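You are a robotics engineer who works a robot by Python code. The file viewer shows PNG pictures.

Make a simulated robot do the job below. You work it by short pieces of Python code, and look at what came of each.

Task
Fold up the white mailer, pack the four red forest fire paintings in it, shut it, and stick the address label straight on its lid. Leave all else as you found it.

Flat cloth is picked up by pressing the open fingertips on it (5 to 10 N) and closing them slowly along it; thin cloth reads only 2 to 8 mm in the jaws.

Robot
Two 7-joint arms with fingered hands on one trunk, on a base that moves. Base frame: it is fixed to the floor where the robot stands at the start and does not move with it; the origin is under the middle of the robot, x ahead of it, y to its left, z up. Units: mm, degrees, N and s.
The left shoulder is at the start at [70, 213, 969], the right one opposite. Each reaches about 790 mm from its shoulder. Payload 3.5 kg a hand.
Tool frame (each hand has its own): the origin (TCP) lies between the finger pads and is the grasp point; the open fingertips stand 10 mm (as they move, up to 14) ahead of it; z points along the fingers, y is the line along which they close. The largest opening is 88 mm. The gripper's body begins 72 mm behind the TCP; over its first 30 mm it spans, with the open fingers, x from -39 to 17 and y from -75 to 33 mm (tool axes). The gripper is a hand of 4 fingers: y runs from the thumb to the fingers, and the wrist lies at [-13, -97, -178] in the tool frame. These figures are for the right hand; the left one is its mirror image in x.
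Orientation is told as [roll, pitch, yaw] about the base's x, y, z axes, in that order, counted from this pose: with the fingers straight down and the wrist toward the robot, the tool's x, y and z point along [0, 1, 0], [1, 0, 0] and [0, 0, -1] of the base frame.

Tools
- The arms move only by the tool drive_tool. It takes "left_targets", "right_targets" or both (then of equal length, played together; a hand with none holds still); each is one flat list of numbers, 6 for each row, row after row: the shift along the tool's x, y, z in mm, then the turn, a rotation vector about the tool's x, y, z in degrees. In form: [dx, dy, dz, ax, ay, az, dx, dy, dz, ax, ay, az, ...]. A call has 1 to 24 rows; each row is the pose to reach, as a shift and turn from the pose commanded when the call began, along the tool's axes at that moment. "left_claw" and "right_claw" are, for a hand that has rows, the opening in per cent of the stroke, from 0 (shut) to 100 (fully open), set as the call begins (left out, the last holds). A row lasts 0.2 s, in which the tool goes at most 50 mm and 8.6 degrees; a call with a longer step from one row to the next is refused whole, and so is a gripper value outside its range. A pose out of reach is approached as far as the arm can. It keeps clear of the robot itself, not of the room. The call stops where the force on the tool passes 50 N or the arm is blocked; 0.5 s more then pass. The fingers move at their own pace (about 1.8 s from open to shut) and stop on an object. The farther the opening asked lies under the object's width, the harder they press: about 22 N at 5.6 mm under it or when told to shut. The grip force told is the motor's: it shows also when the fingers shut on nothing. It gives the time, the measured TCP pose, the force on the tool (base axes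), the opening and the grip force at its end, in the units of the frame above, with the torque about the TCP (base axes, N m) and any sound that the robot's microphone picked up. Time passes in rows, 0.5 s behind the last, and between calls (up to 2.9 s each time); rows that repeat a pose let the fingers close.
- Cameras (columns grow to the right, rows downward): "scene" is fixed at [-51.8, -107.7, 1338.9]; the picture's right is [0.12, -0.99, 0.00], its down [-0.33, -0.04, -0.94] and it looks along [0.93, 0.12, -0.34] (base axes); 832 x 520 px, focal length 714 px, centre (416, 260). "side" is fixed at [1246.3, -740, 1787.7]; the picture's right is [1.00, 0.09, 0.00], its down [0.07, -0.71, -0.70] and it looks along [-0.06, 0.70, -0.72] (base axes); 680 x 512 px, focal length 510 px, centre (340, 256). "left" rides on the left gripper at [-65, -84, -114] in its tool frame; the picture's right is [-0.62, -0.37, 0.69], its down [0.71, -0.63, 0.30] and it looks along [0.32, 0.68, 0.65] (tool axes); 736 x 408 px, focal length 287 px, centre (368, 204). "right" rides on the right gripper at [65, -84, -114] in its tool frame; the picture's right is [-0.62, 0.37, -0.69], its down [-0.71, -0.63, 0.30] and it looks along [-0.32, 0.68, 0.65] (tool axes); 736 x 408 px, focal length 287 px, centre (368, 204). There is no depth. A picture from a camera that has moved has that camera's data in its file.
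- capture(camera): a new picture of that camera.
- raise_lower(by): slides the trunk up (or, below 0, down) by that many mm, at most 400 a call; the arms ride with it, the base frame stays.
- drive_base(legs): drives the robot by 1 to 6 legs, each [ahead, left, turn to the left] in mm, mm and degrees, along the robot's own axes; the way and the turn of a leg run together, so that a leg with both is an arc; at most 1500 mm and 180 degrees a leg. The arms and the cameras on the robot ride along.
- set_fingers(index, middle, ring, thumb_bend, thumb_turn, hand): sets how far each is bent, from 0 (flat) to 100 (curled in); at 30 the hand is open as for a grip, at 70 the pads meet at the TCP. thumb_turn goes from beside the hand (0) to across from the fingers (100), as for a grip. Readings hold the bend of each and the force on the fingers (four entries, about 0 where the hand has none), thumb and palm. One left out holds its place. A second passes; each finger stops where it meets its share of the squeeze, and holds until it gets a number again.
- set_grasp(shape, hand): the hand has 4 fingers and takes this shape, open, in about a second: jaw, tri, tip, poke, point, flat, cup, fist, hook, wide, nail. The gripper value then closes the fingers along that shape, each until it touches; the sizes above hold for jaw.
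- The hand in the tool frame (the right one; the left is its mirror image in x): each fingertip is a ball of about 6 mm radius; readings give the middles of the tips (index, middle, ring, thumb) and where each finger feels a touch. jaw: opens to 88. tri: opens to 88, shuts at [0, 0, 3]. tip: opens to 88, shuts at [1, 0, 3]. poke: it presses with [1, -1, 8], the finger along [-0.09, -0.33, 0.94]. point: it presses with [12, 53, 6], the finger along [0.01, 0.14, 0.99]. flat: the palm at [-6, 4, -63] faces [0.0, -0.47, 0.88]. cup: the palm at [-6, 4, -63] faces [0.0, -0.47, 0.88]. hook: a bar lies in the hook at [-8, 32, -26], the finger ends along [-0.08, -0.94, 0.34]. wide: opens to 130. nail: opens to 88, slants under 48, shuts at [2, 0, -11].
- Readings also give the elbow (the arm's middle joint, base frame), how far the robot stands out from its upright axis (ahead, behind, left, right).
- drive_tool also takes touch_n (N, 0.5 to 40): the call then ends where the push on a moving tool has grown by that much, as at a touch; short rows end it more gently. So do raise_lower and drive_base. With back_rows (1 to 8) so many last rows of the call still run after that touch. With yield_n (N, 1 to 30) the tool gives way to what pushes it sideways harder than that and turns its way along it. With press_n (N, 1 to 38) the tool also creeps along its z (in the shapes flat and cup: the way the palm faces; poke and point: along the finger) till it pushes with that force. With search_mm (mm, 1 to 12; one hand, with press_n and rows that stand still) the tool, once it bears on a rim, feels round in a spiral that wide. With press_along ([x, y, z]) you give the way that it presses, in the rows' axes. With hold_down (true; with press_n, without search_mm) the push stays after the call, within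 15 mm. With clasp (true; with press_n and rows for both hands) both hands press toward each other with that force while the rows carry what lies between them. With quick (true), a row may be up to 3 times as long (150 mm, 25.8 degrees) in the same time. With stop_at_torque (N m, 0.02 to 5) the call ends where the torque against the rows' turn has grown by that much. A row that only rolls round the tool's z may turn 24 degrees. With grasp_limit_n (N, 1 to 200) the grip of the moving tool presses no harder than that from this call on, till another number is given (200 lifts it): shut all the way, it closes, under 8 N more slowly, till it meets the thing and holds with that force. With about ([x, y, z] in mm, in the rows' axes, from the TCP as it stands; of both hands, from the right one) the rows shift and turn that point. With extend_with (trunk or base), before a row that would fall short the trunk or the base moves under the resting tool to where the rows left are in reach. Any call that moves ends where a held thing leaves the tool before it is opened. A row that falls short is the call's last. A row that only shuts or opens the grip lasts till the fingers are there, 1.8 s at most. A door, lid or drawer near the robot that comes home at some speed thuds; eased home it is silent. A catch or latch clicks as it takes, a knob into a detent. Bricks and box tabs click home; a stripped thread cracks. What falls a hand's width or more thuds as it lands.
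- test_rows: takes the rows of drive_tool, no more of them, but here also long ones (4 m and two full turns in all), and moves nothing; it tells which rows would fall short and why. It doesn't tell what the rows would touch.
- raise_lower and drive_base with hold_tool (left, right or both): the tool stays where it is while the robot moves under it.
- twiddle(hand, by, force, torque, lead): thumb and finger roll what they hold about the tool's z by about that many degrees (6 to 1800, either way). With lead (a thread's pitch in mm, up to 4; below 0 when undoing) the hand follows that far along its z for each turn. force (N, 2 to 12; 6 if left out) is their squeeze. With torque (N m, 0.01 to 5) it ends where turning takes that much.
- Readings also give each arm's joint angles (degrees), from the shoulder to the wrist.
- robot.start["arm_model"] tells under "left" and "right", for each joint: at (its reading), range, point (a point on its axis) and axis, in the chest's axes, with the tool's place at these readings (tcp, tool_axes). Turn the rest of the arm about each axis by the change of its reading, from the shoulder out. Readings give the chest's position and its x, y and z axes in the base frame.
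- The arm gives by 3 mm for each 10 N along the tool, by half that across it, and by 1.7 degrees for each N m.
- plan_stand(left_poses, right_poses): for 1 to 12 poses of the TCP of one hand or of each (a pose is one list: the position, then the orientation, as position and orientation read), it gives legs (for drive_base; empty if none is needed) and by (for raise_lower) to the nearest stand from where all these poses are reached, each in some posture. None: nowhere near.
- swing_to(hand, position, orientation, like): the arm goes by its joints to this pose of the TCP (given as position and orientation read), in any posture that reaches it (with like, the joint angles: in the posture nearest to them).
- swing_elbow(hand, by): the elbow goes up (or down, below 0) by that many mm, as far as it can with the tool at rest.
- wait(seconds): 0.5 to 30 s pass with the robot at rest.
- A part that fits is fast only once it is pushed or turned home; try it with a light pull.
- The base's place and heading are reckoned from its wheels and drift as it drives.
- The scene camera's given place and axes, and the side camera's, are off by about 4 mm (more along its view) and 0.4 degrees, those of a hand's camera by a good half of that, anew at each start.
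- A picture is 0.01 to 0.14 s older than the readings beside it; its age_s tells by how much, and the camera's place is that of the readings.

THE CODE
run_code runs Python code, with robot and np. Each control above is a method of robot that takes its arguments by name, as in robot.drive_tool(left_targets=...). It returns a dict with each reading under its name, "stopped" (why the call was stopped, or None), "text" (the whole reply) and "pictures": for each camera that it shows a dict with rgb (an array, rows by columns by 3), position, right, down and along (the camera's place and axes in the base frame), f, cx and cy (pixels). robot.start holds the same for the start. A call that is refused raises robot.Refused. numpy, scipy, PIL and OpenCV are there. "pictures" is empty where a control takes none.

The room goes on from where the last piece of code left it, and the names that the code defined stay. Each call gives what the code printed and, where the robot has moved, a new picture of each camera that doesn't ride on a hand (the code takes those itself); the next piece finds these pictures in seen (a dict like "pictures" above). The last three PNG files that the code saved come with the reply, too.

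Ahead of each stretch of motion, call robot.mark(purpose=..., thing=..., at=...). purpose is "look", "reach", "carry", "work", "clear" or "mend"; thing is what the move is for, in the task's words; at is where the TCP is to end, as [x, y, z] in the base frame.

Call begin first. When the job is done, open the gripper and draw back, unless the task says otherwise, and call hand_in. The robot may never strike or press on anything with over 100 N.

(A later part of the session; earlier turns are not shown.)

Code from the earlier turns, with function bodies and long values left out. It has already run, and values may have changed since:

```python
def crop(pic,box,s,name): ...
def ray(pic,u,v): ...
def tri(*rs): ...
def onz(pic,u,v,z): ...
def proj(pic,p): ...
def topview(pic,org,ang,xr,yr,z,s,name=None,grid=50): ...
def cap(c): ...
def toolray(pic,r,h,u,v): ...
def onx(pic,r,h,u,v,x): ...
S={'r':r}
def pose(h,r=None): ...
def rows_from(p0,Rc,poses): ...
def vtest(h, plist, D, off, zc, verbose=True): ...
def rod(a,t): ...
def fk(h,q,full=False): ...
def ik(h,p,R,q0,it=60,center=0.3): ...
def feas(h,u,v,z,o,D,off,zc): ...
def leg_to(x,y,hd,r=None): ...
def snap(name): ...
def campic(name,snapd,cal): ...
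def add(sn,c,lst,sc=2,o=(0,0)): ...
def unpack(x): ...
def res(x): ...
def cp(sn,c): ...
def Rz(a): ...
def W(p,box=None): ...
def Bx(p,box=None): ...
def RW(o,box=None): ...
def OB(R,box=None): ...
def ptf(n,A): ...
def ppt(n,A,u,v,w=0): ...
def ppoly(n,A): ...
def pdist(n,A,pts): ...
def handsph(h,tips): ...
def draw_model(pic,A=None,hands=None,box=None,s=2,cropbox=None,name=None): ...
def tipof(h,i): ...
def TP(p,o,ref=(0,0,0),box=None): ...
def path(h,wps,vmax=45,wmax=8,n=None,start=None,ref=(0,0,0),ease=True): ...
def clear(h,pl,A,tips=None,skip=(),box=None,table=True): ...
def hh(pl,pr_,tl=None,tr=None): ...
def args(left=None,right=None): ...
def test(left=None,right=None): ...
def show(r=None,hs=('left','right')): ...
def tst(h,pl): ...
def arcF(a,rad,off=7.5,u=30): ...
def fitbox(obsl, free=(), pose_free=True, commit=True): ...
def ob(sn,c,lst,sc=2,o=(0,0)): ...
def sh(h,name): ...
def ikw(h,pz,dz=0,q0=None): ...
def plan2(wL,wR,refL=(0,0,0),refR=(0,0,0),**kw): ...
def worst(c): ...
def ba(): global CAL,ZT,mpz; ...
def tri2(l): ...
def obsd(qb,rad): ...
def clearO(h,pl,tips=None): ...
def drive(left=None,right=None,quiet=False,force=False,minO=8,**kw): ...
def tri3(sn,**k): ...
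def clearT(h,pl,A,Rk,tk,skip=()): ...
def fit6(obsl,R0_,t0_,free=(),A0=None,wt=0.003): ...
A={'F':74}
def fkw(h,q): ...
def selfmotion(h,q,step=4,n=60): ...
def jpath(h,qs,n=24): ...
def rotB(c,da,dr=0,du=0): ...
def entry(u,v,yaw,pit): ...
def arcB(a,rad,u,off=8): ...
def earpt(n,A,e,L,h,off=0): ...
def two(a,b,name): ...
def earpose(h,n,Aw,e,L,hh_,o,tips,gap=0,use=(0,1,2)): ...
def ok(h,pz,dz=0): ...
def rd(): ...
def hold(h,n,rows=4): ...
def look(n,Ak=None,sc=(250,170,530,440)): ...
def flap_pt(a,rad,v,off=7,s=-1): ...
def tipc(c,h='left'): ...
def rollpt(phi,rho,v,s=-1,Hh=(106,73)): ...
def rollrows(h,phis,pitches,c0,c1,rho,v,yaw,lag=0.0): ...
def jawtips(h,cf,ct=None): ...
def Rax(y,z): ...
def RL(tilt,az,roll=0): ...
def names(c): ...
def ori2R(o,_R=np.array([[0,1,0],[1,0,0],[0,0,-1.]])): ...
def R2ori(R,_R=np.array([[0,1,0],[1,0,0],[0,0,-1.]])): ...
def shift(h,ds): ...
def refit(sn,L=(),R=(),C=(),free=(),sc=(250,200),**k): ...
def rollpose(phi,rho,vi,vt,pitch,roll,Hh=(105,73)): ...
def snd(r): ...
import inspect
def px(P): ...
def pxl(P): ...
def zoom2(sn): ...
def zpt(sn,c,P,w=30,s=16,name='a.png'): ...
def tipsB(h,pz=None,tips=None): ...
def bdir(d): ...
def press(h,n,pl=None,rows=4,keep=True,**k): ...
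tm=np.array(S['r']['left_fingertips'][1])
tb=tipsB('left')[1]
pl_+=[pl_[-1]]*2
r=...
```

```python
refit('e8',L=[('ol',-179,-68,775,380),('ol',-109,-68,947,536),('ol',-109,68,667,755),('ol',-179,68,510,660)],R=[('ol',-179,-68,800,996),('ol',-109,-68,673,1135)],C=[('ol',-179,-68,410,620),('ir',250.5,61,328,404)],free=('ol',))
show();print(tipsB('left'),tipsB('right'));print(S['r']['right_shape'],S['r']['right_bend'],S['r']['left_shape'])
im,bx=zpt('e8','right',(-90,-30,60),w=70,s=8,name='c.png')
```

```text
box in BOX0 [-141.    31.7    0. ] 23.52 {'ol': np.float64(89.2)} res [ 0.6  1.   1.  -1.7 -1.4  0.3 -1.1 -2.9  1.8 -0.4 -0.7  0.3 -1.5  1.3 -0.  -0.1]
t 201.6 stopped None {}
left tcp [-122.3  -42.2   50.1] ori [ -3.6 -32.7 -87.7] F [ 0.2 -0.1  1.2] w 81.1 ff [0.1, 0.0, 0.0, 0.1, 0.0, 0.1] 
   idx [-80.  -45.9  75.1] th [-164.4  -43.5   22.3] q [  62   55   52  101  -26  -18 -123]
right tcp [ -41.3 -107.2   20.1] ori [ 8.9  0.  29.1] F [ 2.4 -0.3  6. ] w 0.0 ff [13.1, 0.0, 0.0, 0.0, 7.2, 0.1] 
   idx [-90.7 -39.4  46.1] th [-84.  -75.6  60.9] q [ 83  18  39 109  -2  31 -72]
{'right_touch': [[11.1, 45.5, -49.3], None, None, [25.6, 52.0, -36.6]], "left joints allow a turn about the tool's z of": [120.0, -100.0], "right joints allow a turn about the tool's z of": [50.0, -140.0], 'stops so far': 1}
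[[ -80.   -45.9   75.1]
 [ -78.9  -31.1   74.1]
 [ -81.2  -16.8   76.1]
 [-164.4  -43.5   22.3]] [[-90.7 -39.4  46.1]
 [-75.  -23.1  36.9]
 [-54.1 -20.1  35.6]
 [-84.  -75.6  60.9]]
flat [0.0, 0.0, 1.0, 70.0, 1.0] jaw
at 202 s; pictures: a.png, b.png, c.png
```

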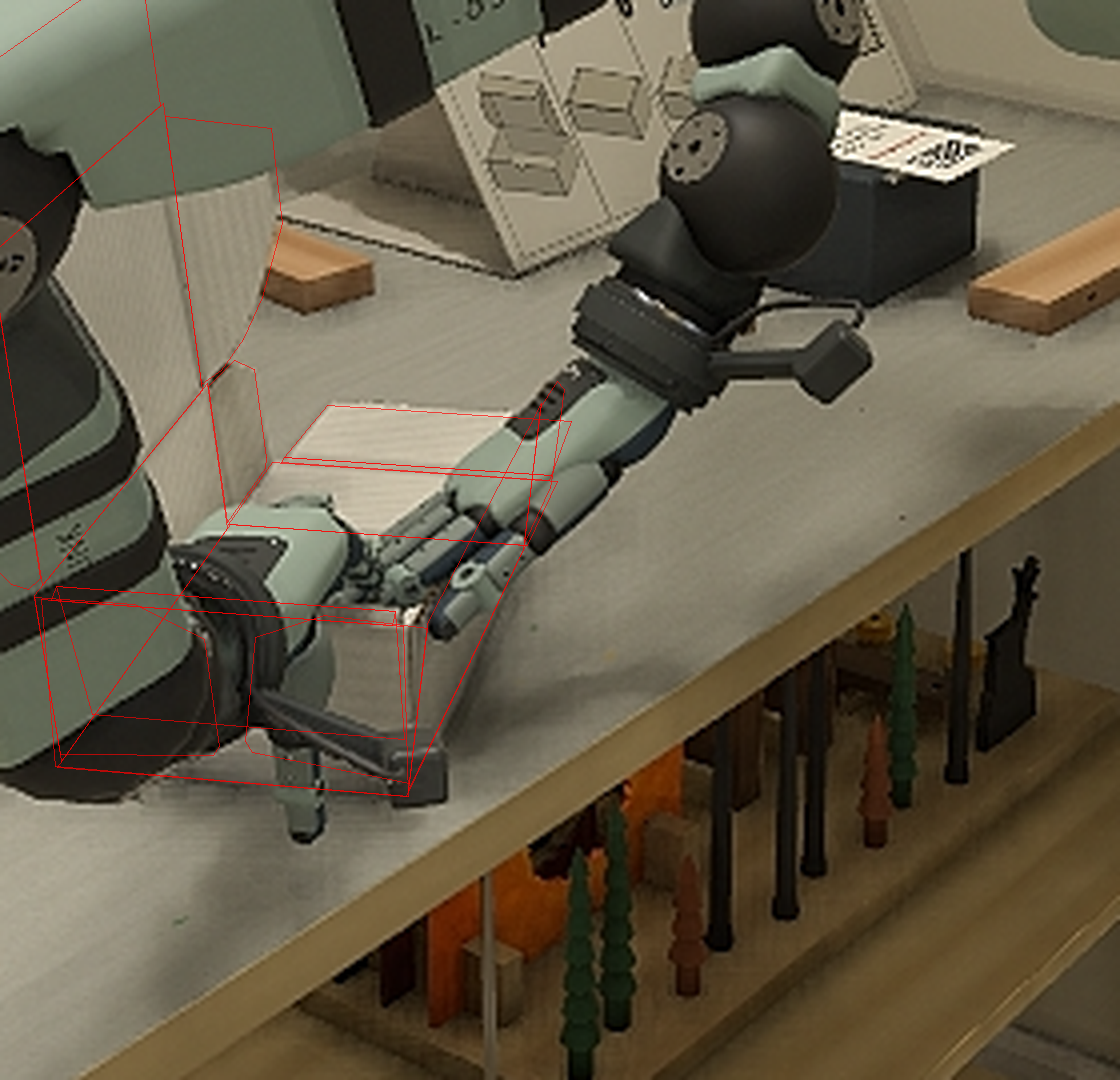

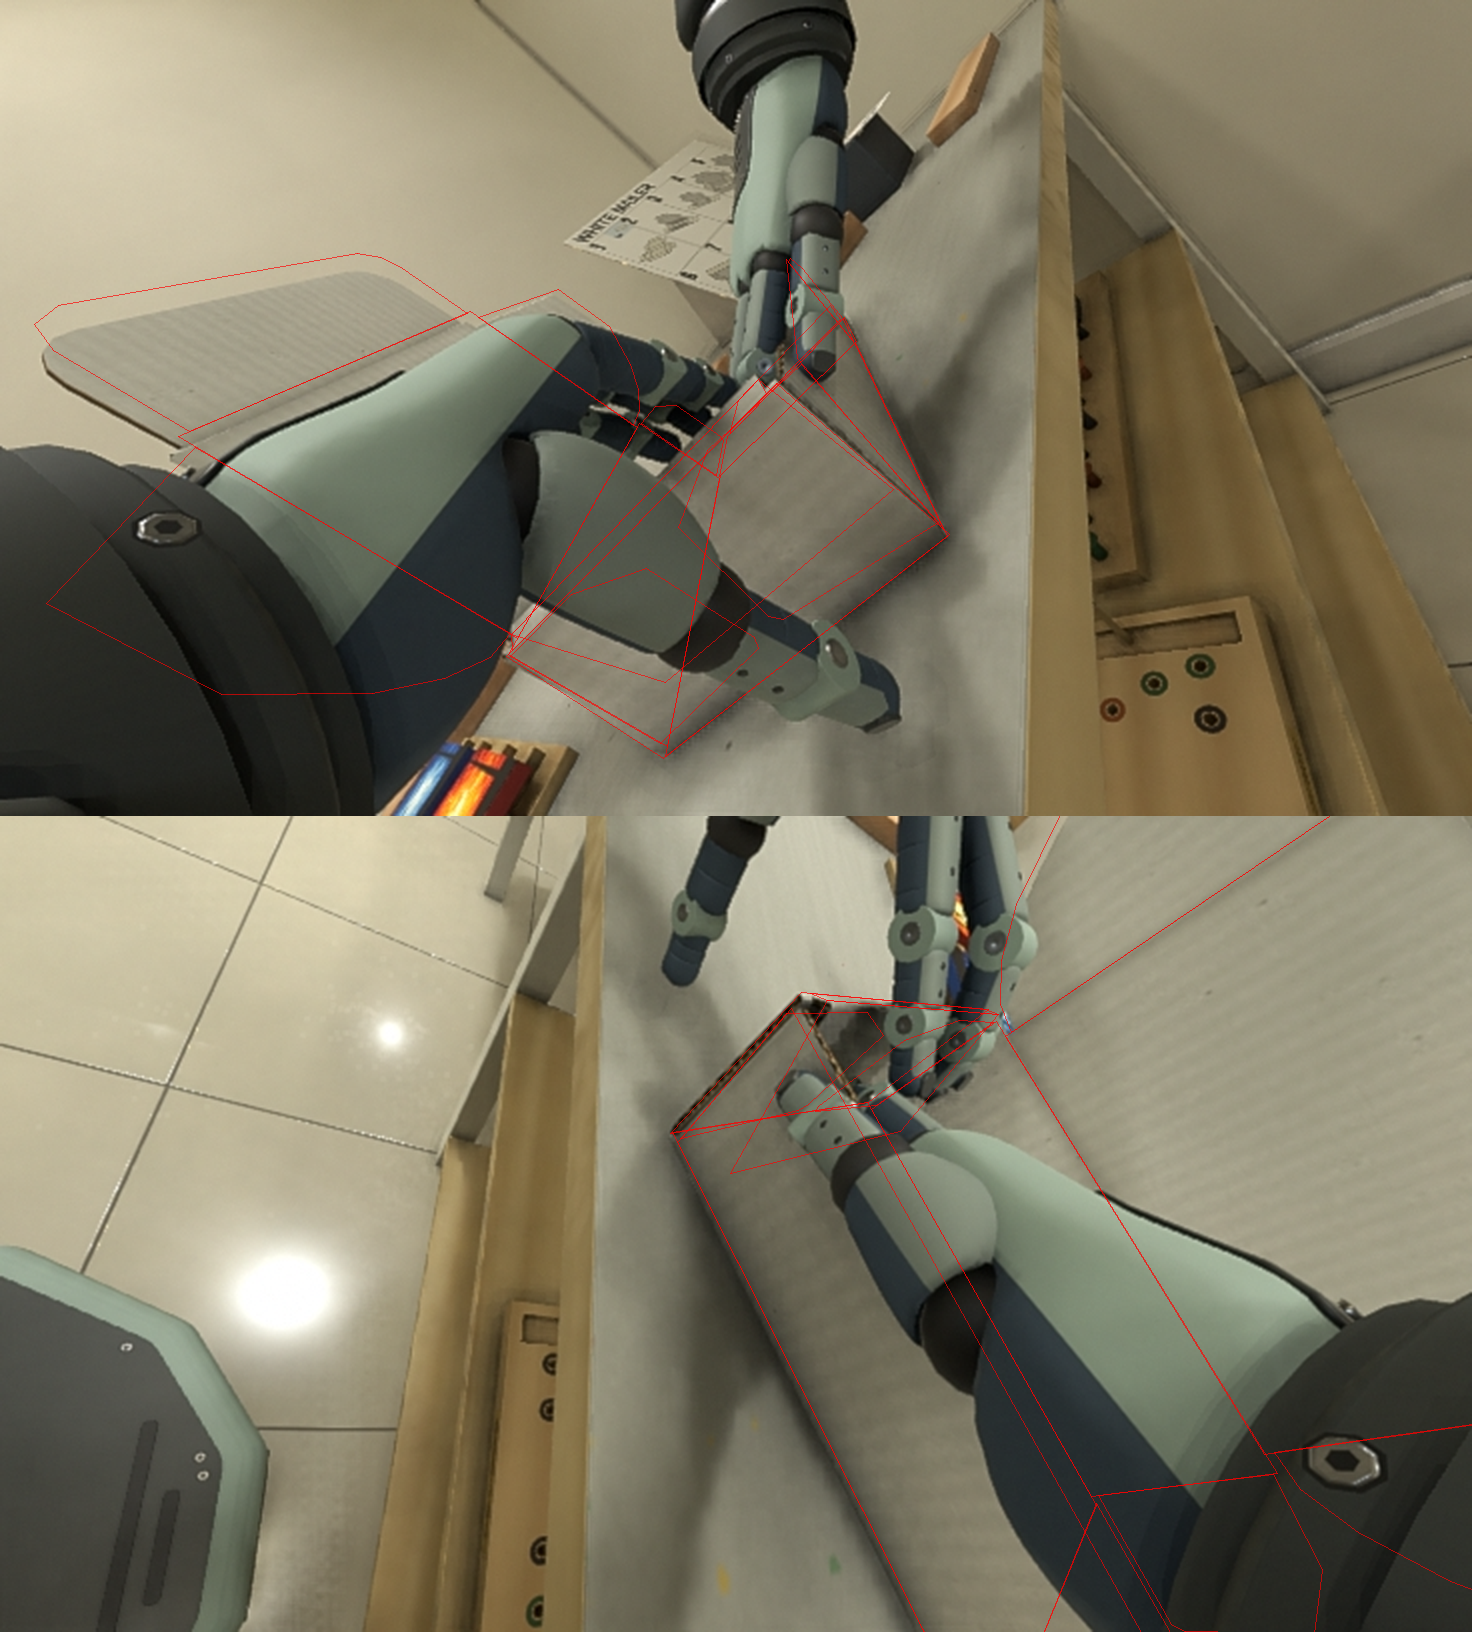

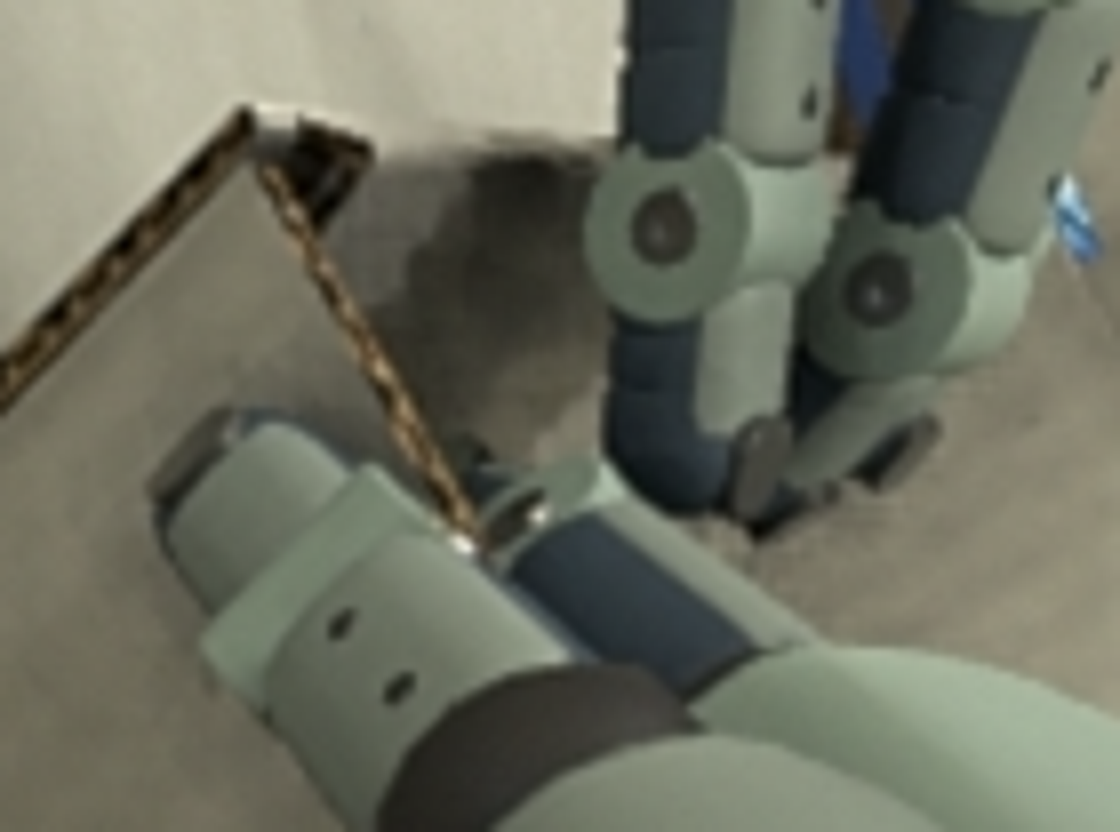

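```python
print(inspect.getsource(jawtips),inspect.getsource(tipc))
A.update(F=88,B=85,ol=89,tl=68,il=100)
wps=[TP((-120,-8,52),(-2,-31,-89)),TP((-112,4,40),(0,-27,-90)),TP((-107,5,22),(0,-24,-90))]
pl_=path('left',wps,vmax=12)
print(len(pl_))
for k,pz in enumerate(pl_):
    c=max(0.3,1-0.2*(k+1)/1.8);t=jawtips('left',c,c)
    print(round(c,2),clear('left',[pz],A,t),hh([pz],[pose('right')],tl=[list(x) for x in t]),tipsB('left',pz,t)[[1,3]].round().tolist())
print(robot.test_rows(**args(pl_,None))['text'])
for z in (22,18,14):
  for pt_ in (-20,-25,-30):
    print(z,pt_,clear('left',[TP((-106,5,z),(0,pt_,-90))],dict(A,il=112),jawtips('left',.08,.08),skip=('idxT','midT','ringT','thT')))
```

```text
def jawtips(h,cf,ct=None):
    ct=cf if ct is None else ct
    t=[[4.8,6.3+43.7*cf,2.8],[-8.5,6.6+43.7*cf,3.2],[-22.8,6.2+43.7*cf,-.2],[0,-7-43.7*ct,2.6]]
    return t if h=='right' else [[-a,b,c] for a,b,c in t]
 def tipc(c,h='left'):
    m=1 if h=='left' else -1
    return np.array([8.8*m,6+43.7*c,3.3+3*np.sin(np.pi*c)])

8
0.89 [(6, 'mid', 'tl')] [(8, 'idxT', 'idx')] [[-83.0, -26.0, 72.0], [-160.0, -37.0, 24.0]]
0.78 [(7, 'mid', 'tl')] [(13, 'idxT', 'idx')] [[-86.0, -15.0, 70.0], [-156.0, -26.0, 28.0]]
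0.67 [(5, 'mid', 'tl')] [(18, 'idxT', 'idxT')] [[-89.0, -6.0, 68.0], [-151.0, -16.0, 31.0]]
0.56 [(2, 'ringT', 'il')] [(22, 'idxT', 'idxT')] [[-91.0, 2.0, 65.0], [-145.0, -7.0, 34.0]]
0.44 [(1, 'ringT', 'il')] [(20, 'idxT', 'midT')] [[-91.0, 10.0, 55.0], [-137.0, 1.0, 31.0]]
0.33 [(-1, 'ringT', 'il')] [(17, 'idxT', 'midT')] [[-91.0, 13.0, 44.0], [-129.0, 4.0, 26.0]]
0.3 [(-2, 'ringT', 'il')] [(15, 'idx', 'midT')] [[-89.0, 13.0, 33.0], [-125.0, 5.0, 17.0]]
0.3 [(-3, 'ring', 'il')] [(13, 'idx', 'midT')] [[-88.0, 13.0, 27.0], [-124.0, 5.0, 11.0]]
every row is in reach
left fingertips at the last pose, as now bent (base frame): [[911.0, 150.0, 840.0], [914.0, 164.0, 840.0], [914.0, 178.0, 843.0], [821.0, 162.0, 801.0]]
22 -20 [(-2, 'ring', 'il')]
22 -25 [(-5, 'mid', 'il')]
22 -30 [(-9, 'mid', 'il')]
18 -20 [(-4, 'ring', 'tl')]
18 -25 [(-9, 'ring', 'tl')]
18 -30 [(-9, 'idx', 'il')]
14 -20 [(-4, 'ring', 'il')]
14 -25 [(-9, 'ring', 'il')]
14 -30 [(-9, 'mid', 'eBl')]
at 204 s; pictures: scene, side
```

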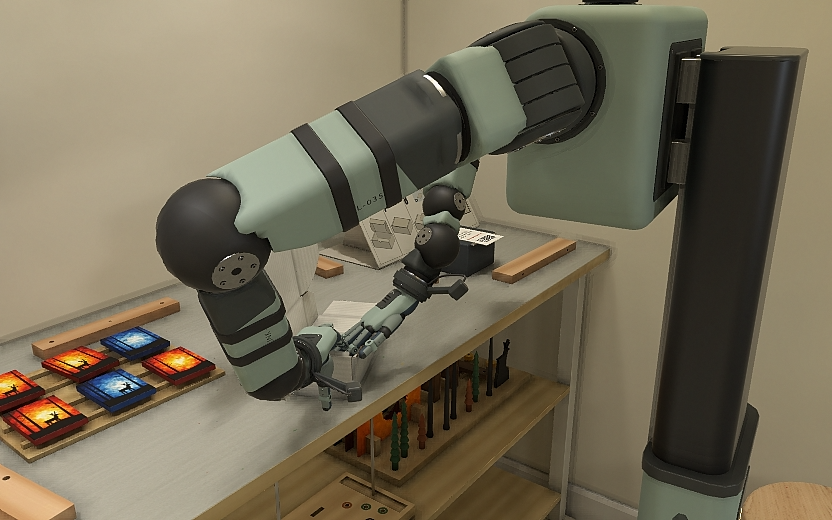

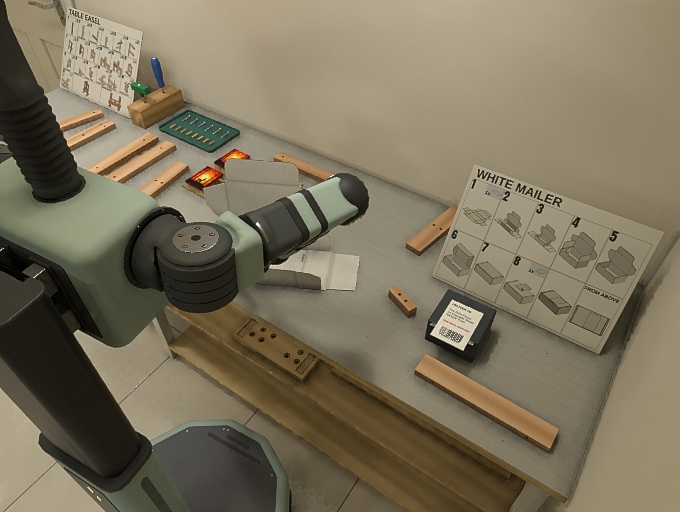

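```python
for z in (20,16,13,10):
  print(z,[(pt_,clear('left',[TP((-106,5,z),(0,pt_,-90))],dict(A,il=112),jawtips('left',.08,.08),skip=('idxT','midT','ringT','thT'),table=False)[0]) for pt_ in (0,-5,-9,-13)])
wps=[TP((-118,-10,56),(-2,-27,-89)),TP((-109,4,45),(0,-17,-90)),TP((-106,5,22),(0,-9,-90))]
pl_=path('left',wps,vmax=13)
for k,pz in enumerate(pl_):
    c=max(0.35,1-0.2*(k+1)/1.8);t=jawtips('left',c,c)
    print(round(c,2),clear('left',[pz],A,t),hh([pz],[pose('right')],tl=[list(x) for x in t]),tipsB('left',pz,t)[[1,3]].round().tolist())
print(robot.test_rows(**args(pl_,None))['text'])
```

```text
20 [(0, (5, 'mid', 'il')), (-5, (4, 'mid', 'il')), (-9, (4, 'mid', 'il')), (-13, (3, 'ring', 'il'))]
16 [(0, (5, 'mid', 'il')), (-5, (4, 'palm', 'il')), (-9, (1, 'palm', 'tl')), (-13, (0, 'palm', 'il'))]
13 [(0, (4, 'palm', 'il')), (-5, (2, 'palm', 'il')), (-9, (-1, 'palm', 'il')), (-13, (-3, 'palm', 'il'))]
10 [(0, (1, 'palm', 'il')), (-5, (0, 'palm', 'tl')), (-9, (-4, 'palm', 'tl')), (-13, (-6, 'palm', 'il'))]
0.89 [(8, 'mid', 'tl')] [(9, 'idxT', 'idx')] [[-82.0, -26.0, 73.0], [-160.0, -37.0, 26.0]]
0.78 [(10, 'mid', 'il')] [(15, 'idxT', 'idx')] [[-85.0, -15.0, 72.0], [-156.0, -26.0, 33.0]]
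0.67 [(9, 'ringT', 'il')] [(20, 'idxT', 'idxT')] [[-86.0, -6.0, 70.0], [-150.0, -15.0, 37.0]]
0.56 [(7, 'ringT', 'il')] [(21, 'idxT', 'midT')] [[-87.0, 3.0, 65.0], [-143.0, -6.0, 40.0]]
0.44 [(7, 'ringT', 'il')] [(17, 'idxT', 'midT')] [[-85.0, 11.0, 53.0], [-134.0, 3.0, 37.0]]
0.35 [(4, 'ringT', 'il')] [(14, 'idxT', 'midT')] [[-86.0, 13.0, 42.0], [-129.0, 4.0, 32.0]]
0.35 [(3, 'idxT', 'il')] [(12, 'idx', 'midT')] [[-84.0, 13.0, 30.0], [-128.0, 5.0, 22.0]]
0.35 [(2, 'idxT', 'il')] [(11, 'idx', 'midT')] [[-84.0, 14.0, 22.0], [-128.0, 5.0, 16.0]]
every row is in reach
left fingertips at the last pose, as now bent (base frame): [[915.0, 150.0, 828.0], [918.0, 164.0, 827.0], [918.0, 178.0, 830.0], [818.0, 163.0, 813.0]]
at 206 s; pictures: scene, side
```

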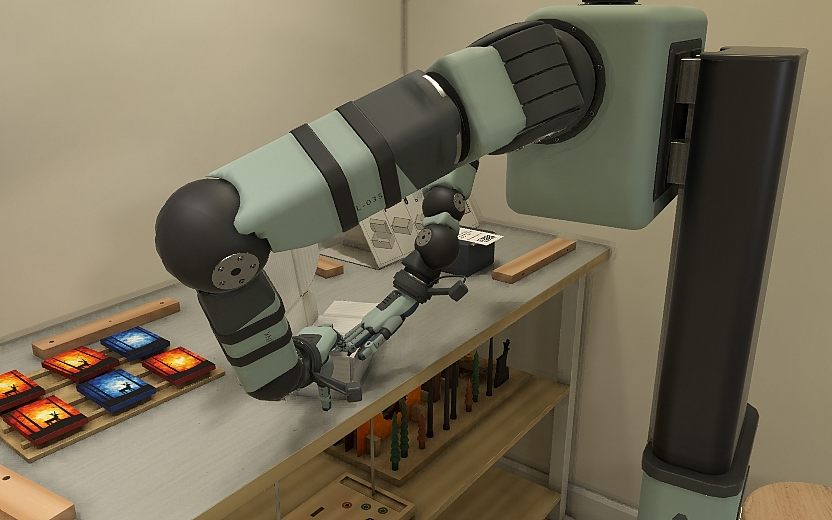

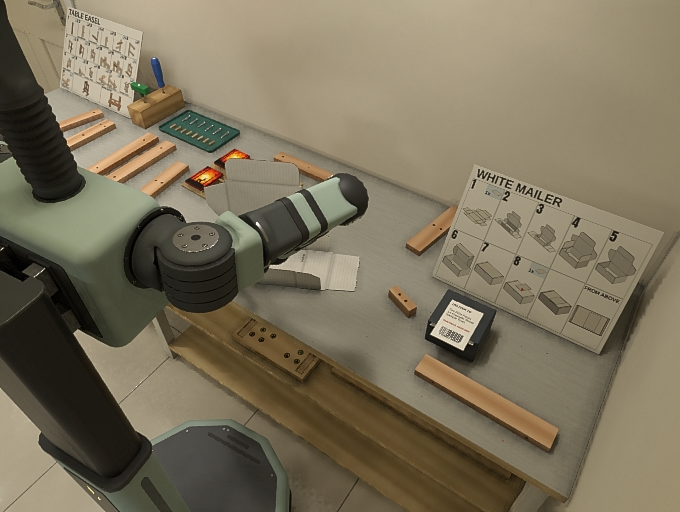

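```python
assert S['r']['left_shape']=='jaw'
wps=[TP((-118,-10,56),(-2,-27,-89)),TP((-109,4,45),(0,-17,-90)),TP((-106,5,21),(0,-10,-90))]
pl_=path('left',wps,vmax=13)
robot.mark(purpose='mend',thing='white mailer: grip the left side wall to press its tabs home',at=pl_[-1][0].tolist())
r=drive(left=pl_,quiet=True,left_claw=38);show(hs=('left',));snd(r)
r=drive(left=[pose('left')]*2,quiet=True,left_claw=0,grasp_limit_n=10);show();snd(r);print(tipsB('left'),tipsB('right'),r['left_gripper_force'])
look('e9',sc=(250,200,530,470));two(zpt('e9','left',(-107,-64,71),name=None)[0],zpt('e9','right',(-107,-64,71),name=None)[0],'c.png')
```

```text
t 207.9 stopped None {}
left tcp [-104.5    3.2   22.2] ori [  0.   -9.9 -90.4] F [0.5 0.1 0.9] w 33.2 ff [0.2, 0.2, 0.2, 0.0, 0.1, 0.1] 
   idx [-81.6  -1.8  22.6] th [-126.5    3.7   15.9] q [  77   44   49   98   -3   -2 -114]
{'left_touch': [None, [8.7, 17.6, 4.8], None, None], 'right_touch': [[9.8, 42.7, -50.9], None, None, [30.2, 53.3, -42.1]], "left joints allow a turn about the tool's z of": [130.0, -160.0], 'stops so far': 1}
SOUND: []
t 210.0 stopped None {}
left tcp [-107.1    3.8   21. ] ori [  0.   -9.9 -90.4] F [-1.8  0.5  0.1] w 16.0 ff [2.0, 1.4, 0.1, 0.1, 4.9, 0.0] 
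   idx [-90.6  -1.3  22. ] th [-110.9    3.8   19.2] q [  77   44   49   98   -3   -2 -114]
right tcp [ -42.3 -106.4   20.3] ori [ 9.   0.1 29.5] F [ 0.8 -1.5  4.6] w 0.1 ff [4.6, 0.1, 0.0, 0.0, 3.0, 0.0] 
   idx [-88.6 -39.9  41.7] th [-89.7 -78.3  64.4] q [ 83  18  39 109  -2  31 -72]
{'left_mean force': [0.18, 0.32, 0.41], 'left_touch': [[-5.0, 10.8, 2.0], [8.5, 12.3, 1.5], None, [0.7, 0.2, 1.1]], 'right_mean force': [-0.3, -0.64, 4.1], 'right_touch': [[10.9, 39.7, -49.2], None, None, [31.1, 51.9, -40.4]], "left joints allow a turn about the tool's z of": [130.0, -160.0], 'stops so far': 1}
SOUND: []
[[ -90.6   -1.3   22. ]
 [ -90.1   12.    22.3]
 [ -89.4   26.8   24.8]
 [-110.9    3.8   19.2]] [[-88.6 -39.9  41.7]
 [-76.3 -23.1  33.7]
 [-55.7 -19.4  35.6]
 [-89.7 -78.3  64.4]] 10.2
at 210 s; pictures: scene, side, a.png, b.png, c.png
```

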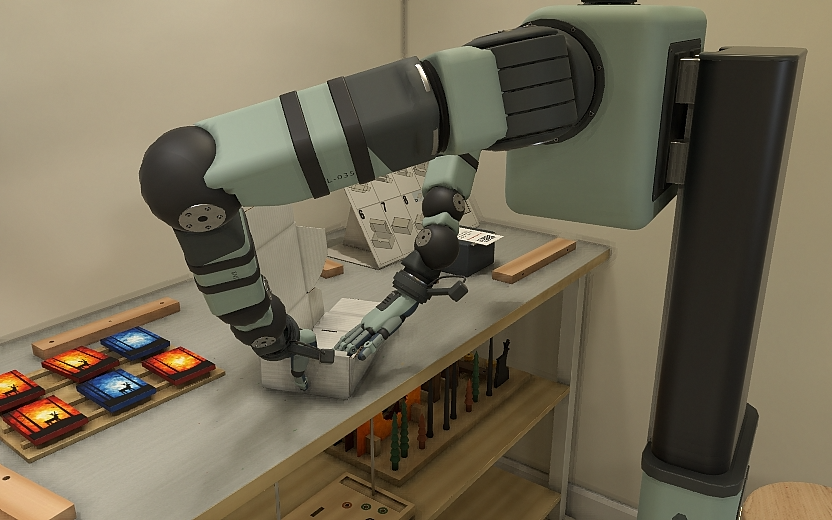

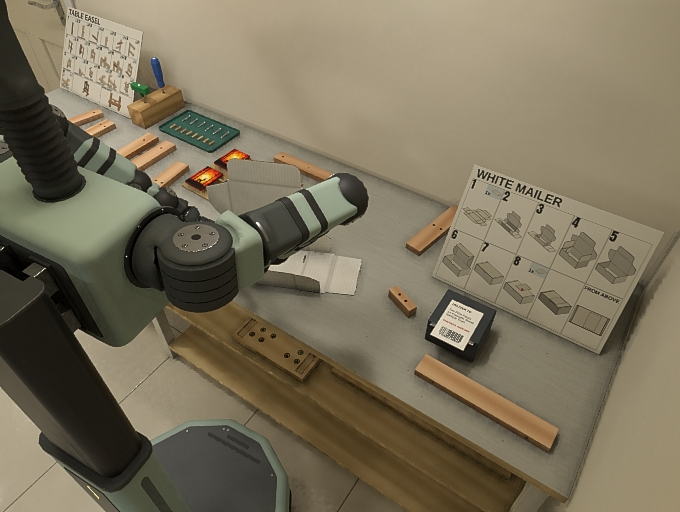

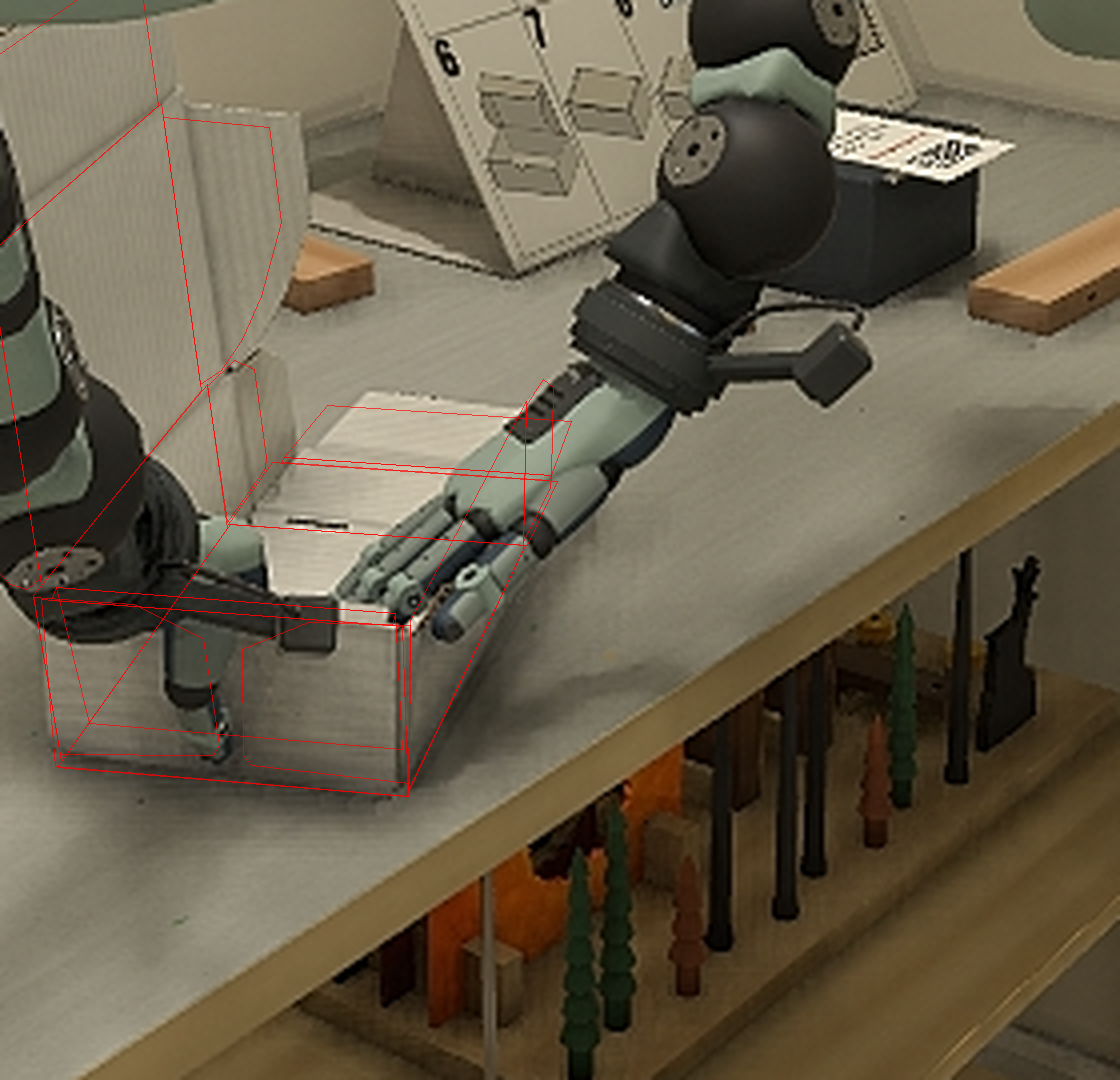

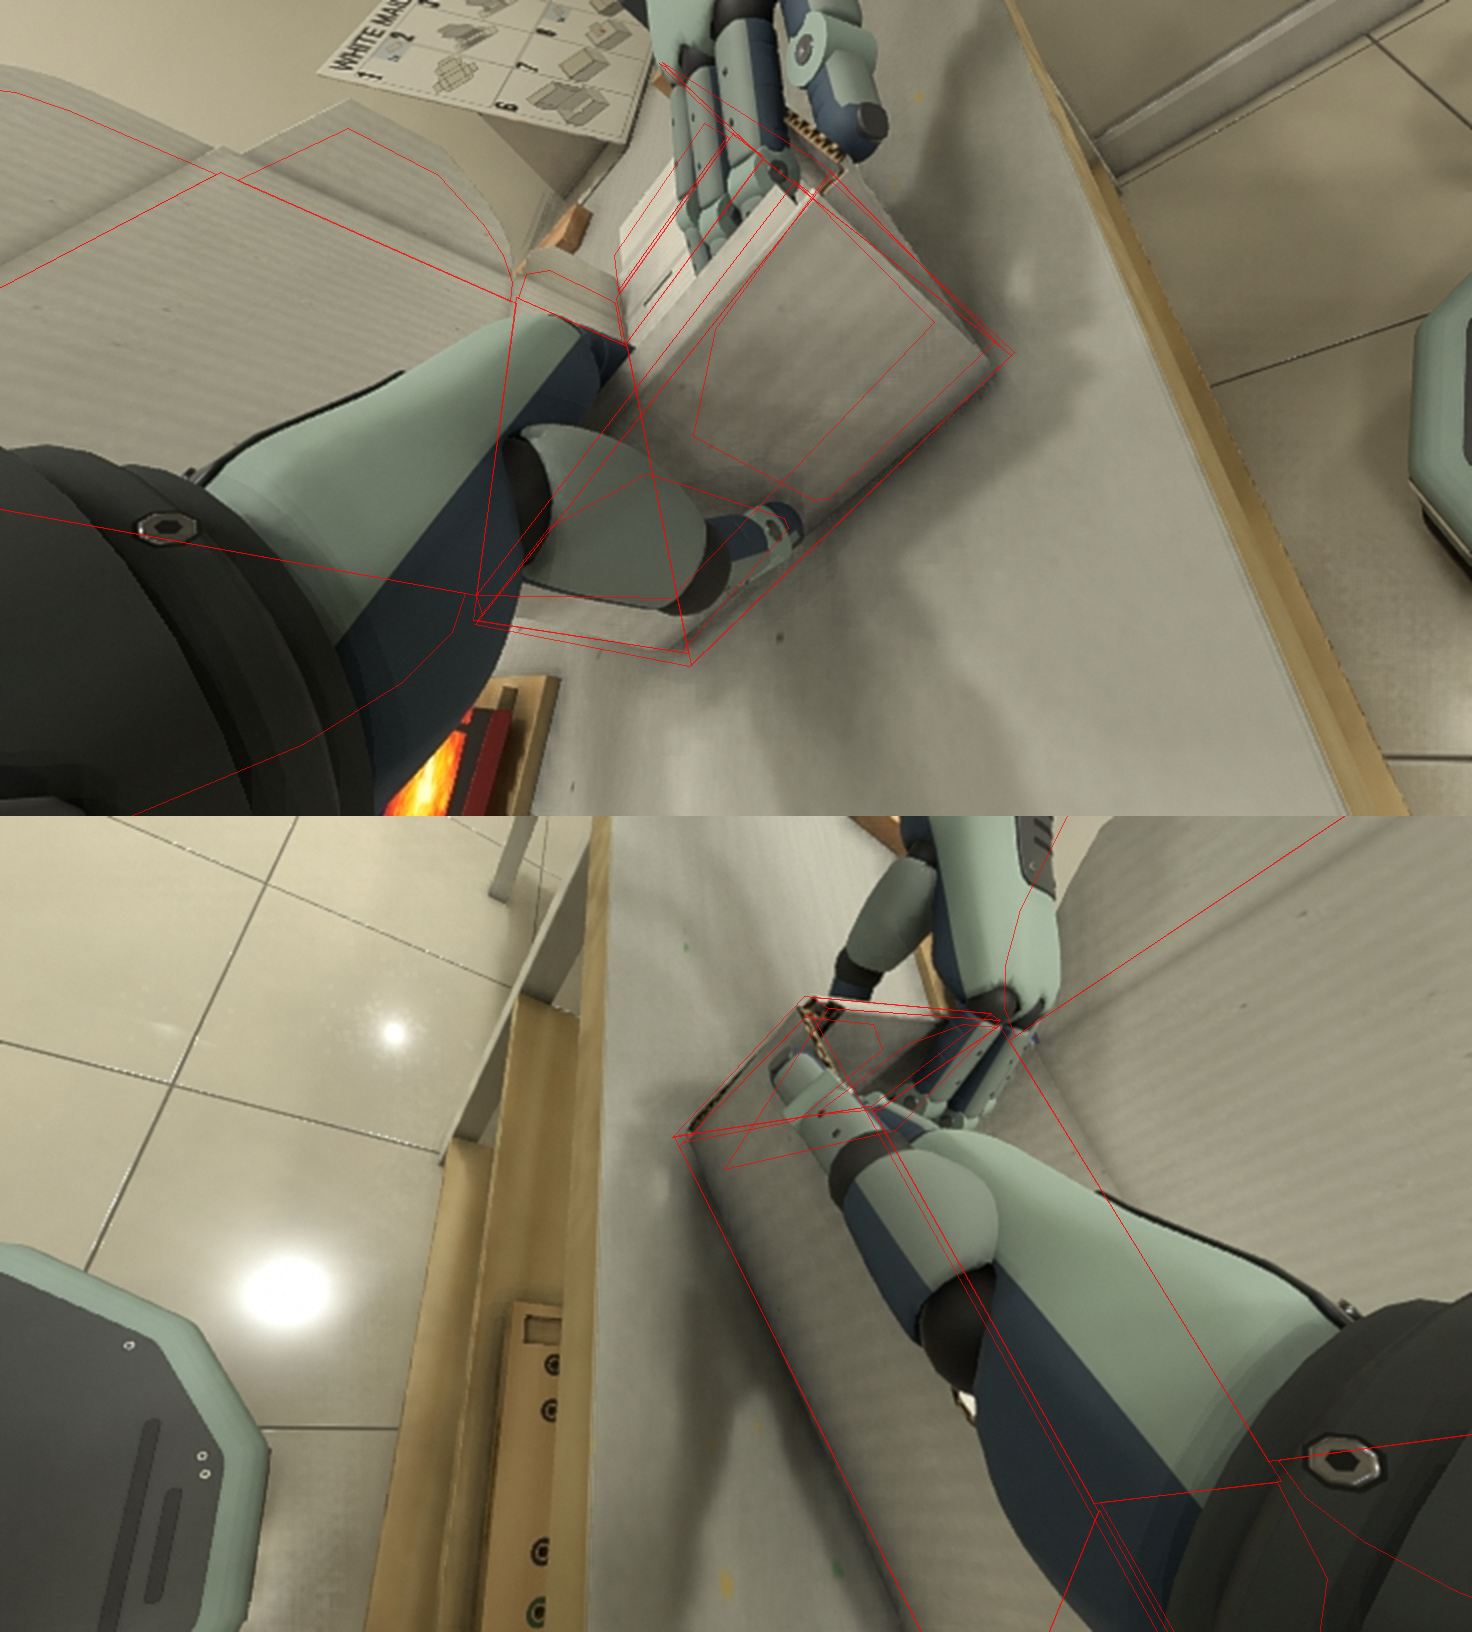

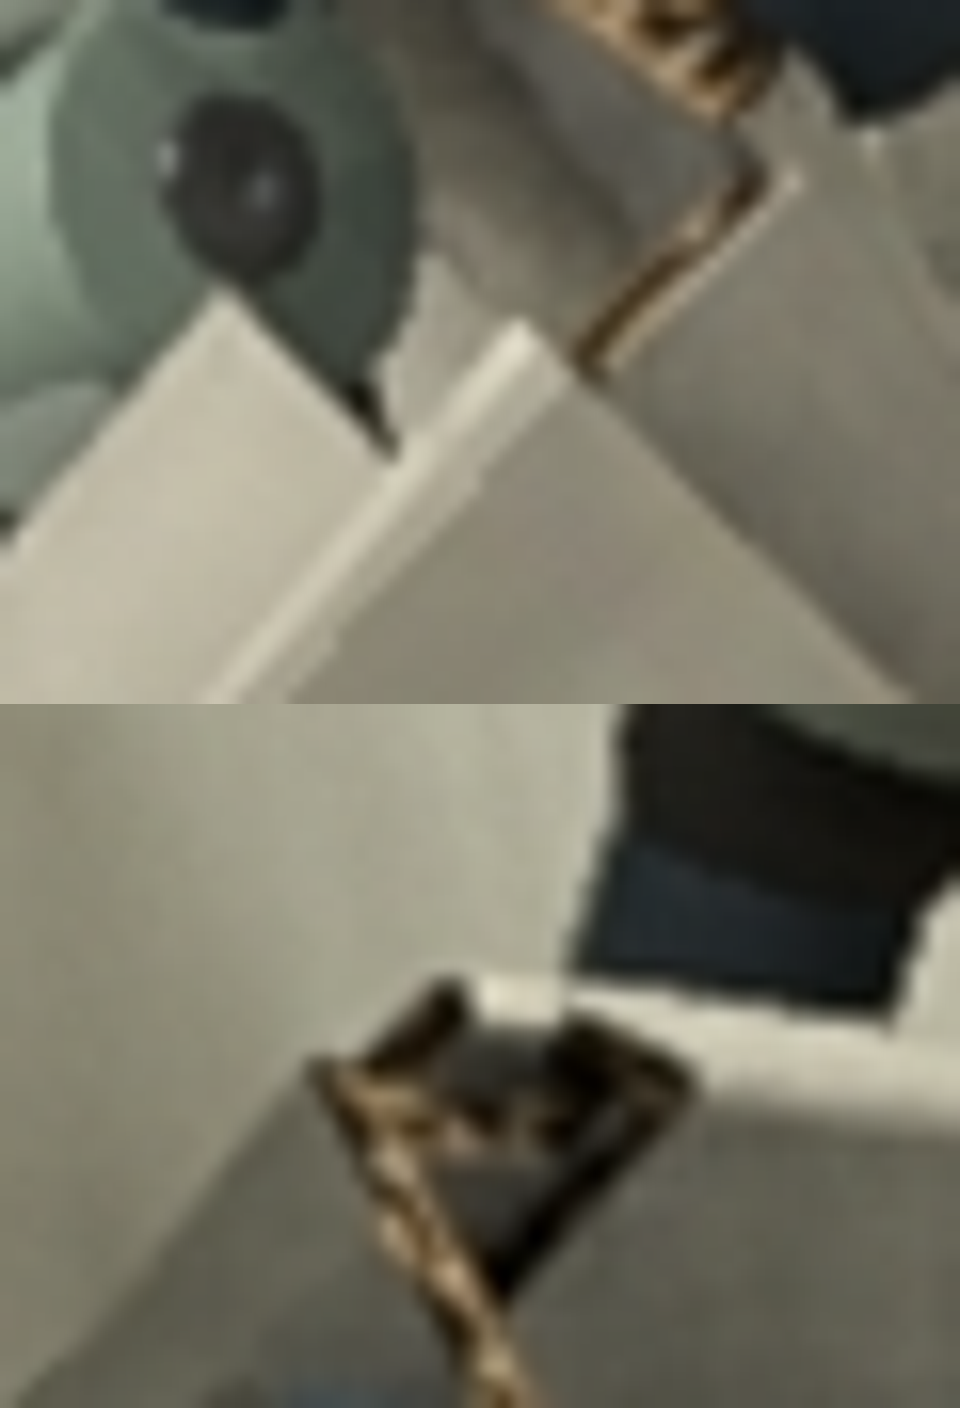

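```python
robot.mark(purpose='work',thing='white mailer: press the left side wall tabs home',at=W([-107,4,13]).tolist())
r=press('left',25,rows=5);show();snd(r);print(tipsB('left'),tipsB('right'),r['left_gripper_force'])
look('e10',sc=(250,200,530,470));two(zpt('e10','left',(-105,-64,71),name=None)[0],zpt('e10','right',(-105,-64,71),name=None)[0],'c.png')
```

```text
t 211.5 stopped None {}
left tcp [-104.     4.4   11.2] ori [  0.6 -10.5 -90.5] F [-6.4  0.2 21.2] w 15.7 ff [3.1, 1.1, 6.1, 0.0, 12.7, 1.9] 
   idx [-89.6  -0.5  12. ] th [-107.8    4.4    9.3] q [  75   43   49   95   -5   -3 -114]
right tcp [ -41.8 -106.2   20.1] ori [ 9.   0.2 29.3] F [0.8 1.1 4.4] w 0.1 ff [5.4, 0.0, 0.0, 0.0, 1.2, 0.0] 
   idx [-87.2 -38.1  42.6] th [-89.2 -77.8  64.1] q [ 83  17  39 109  -1  30 -72]
{'left_mean force': [-4.19, 0.96, 13.87], 'left_still pressing with': 25, 'left_touch': [[-8.2, 19.8, -58.7], [9.9, 10.1, 1.1], [26.0, 20.8, -59.3], [0.0, -0.9, 1.4]], 'right_mean force': [0.64, 1.47, 4.44], 'right_touch': [[10.0, 40.7, -48.5], None, None, [30.9, 52.1, -41.1]], "left joints allow a turn about the tool's z of": [140.0, -170.0], 'stops so far': 1}
SOUND: []
[[ -89.6   -0.5   12. ]
 [ -89.4   13.6   12.3]
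 [ -87.4   27.6   13.8]
 [-107.8    4.4    9.3]] [[-87.2 -38.1  42.6]
 [-75.5 -22.8  33.3]
 [-54.9 -19.1  35.3]
 [-89.2 -77.8  64.1]] 10.0
at 212 s; pictures: scene, side, a.png, b.png, c.png
```

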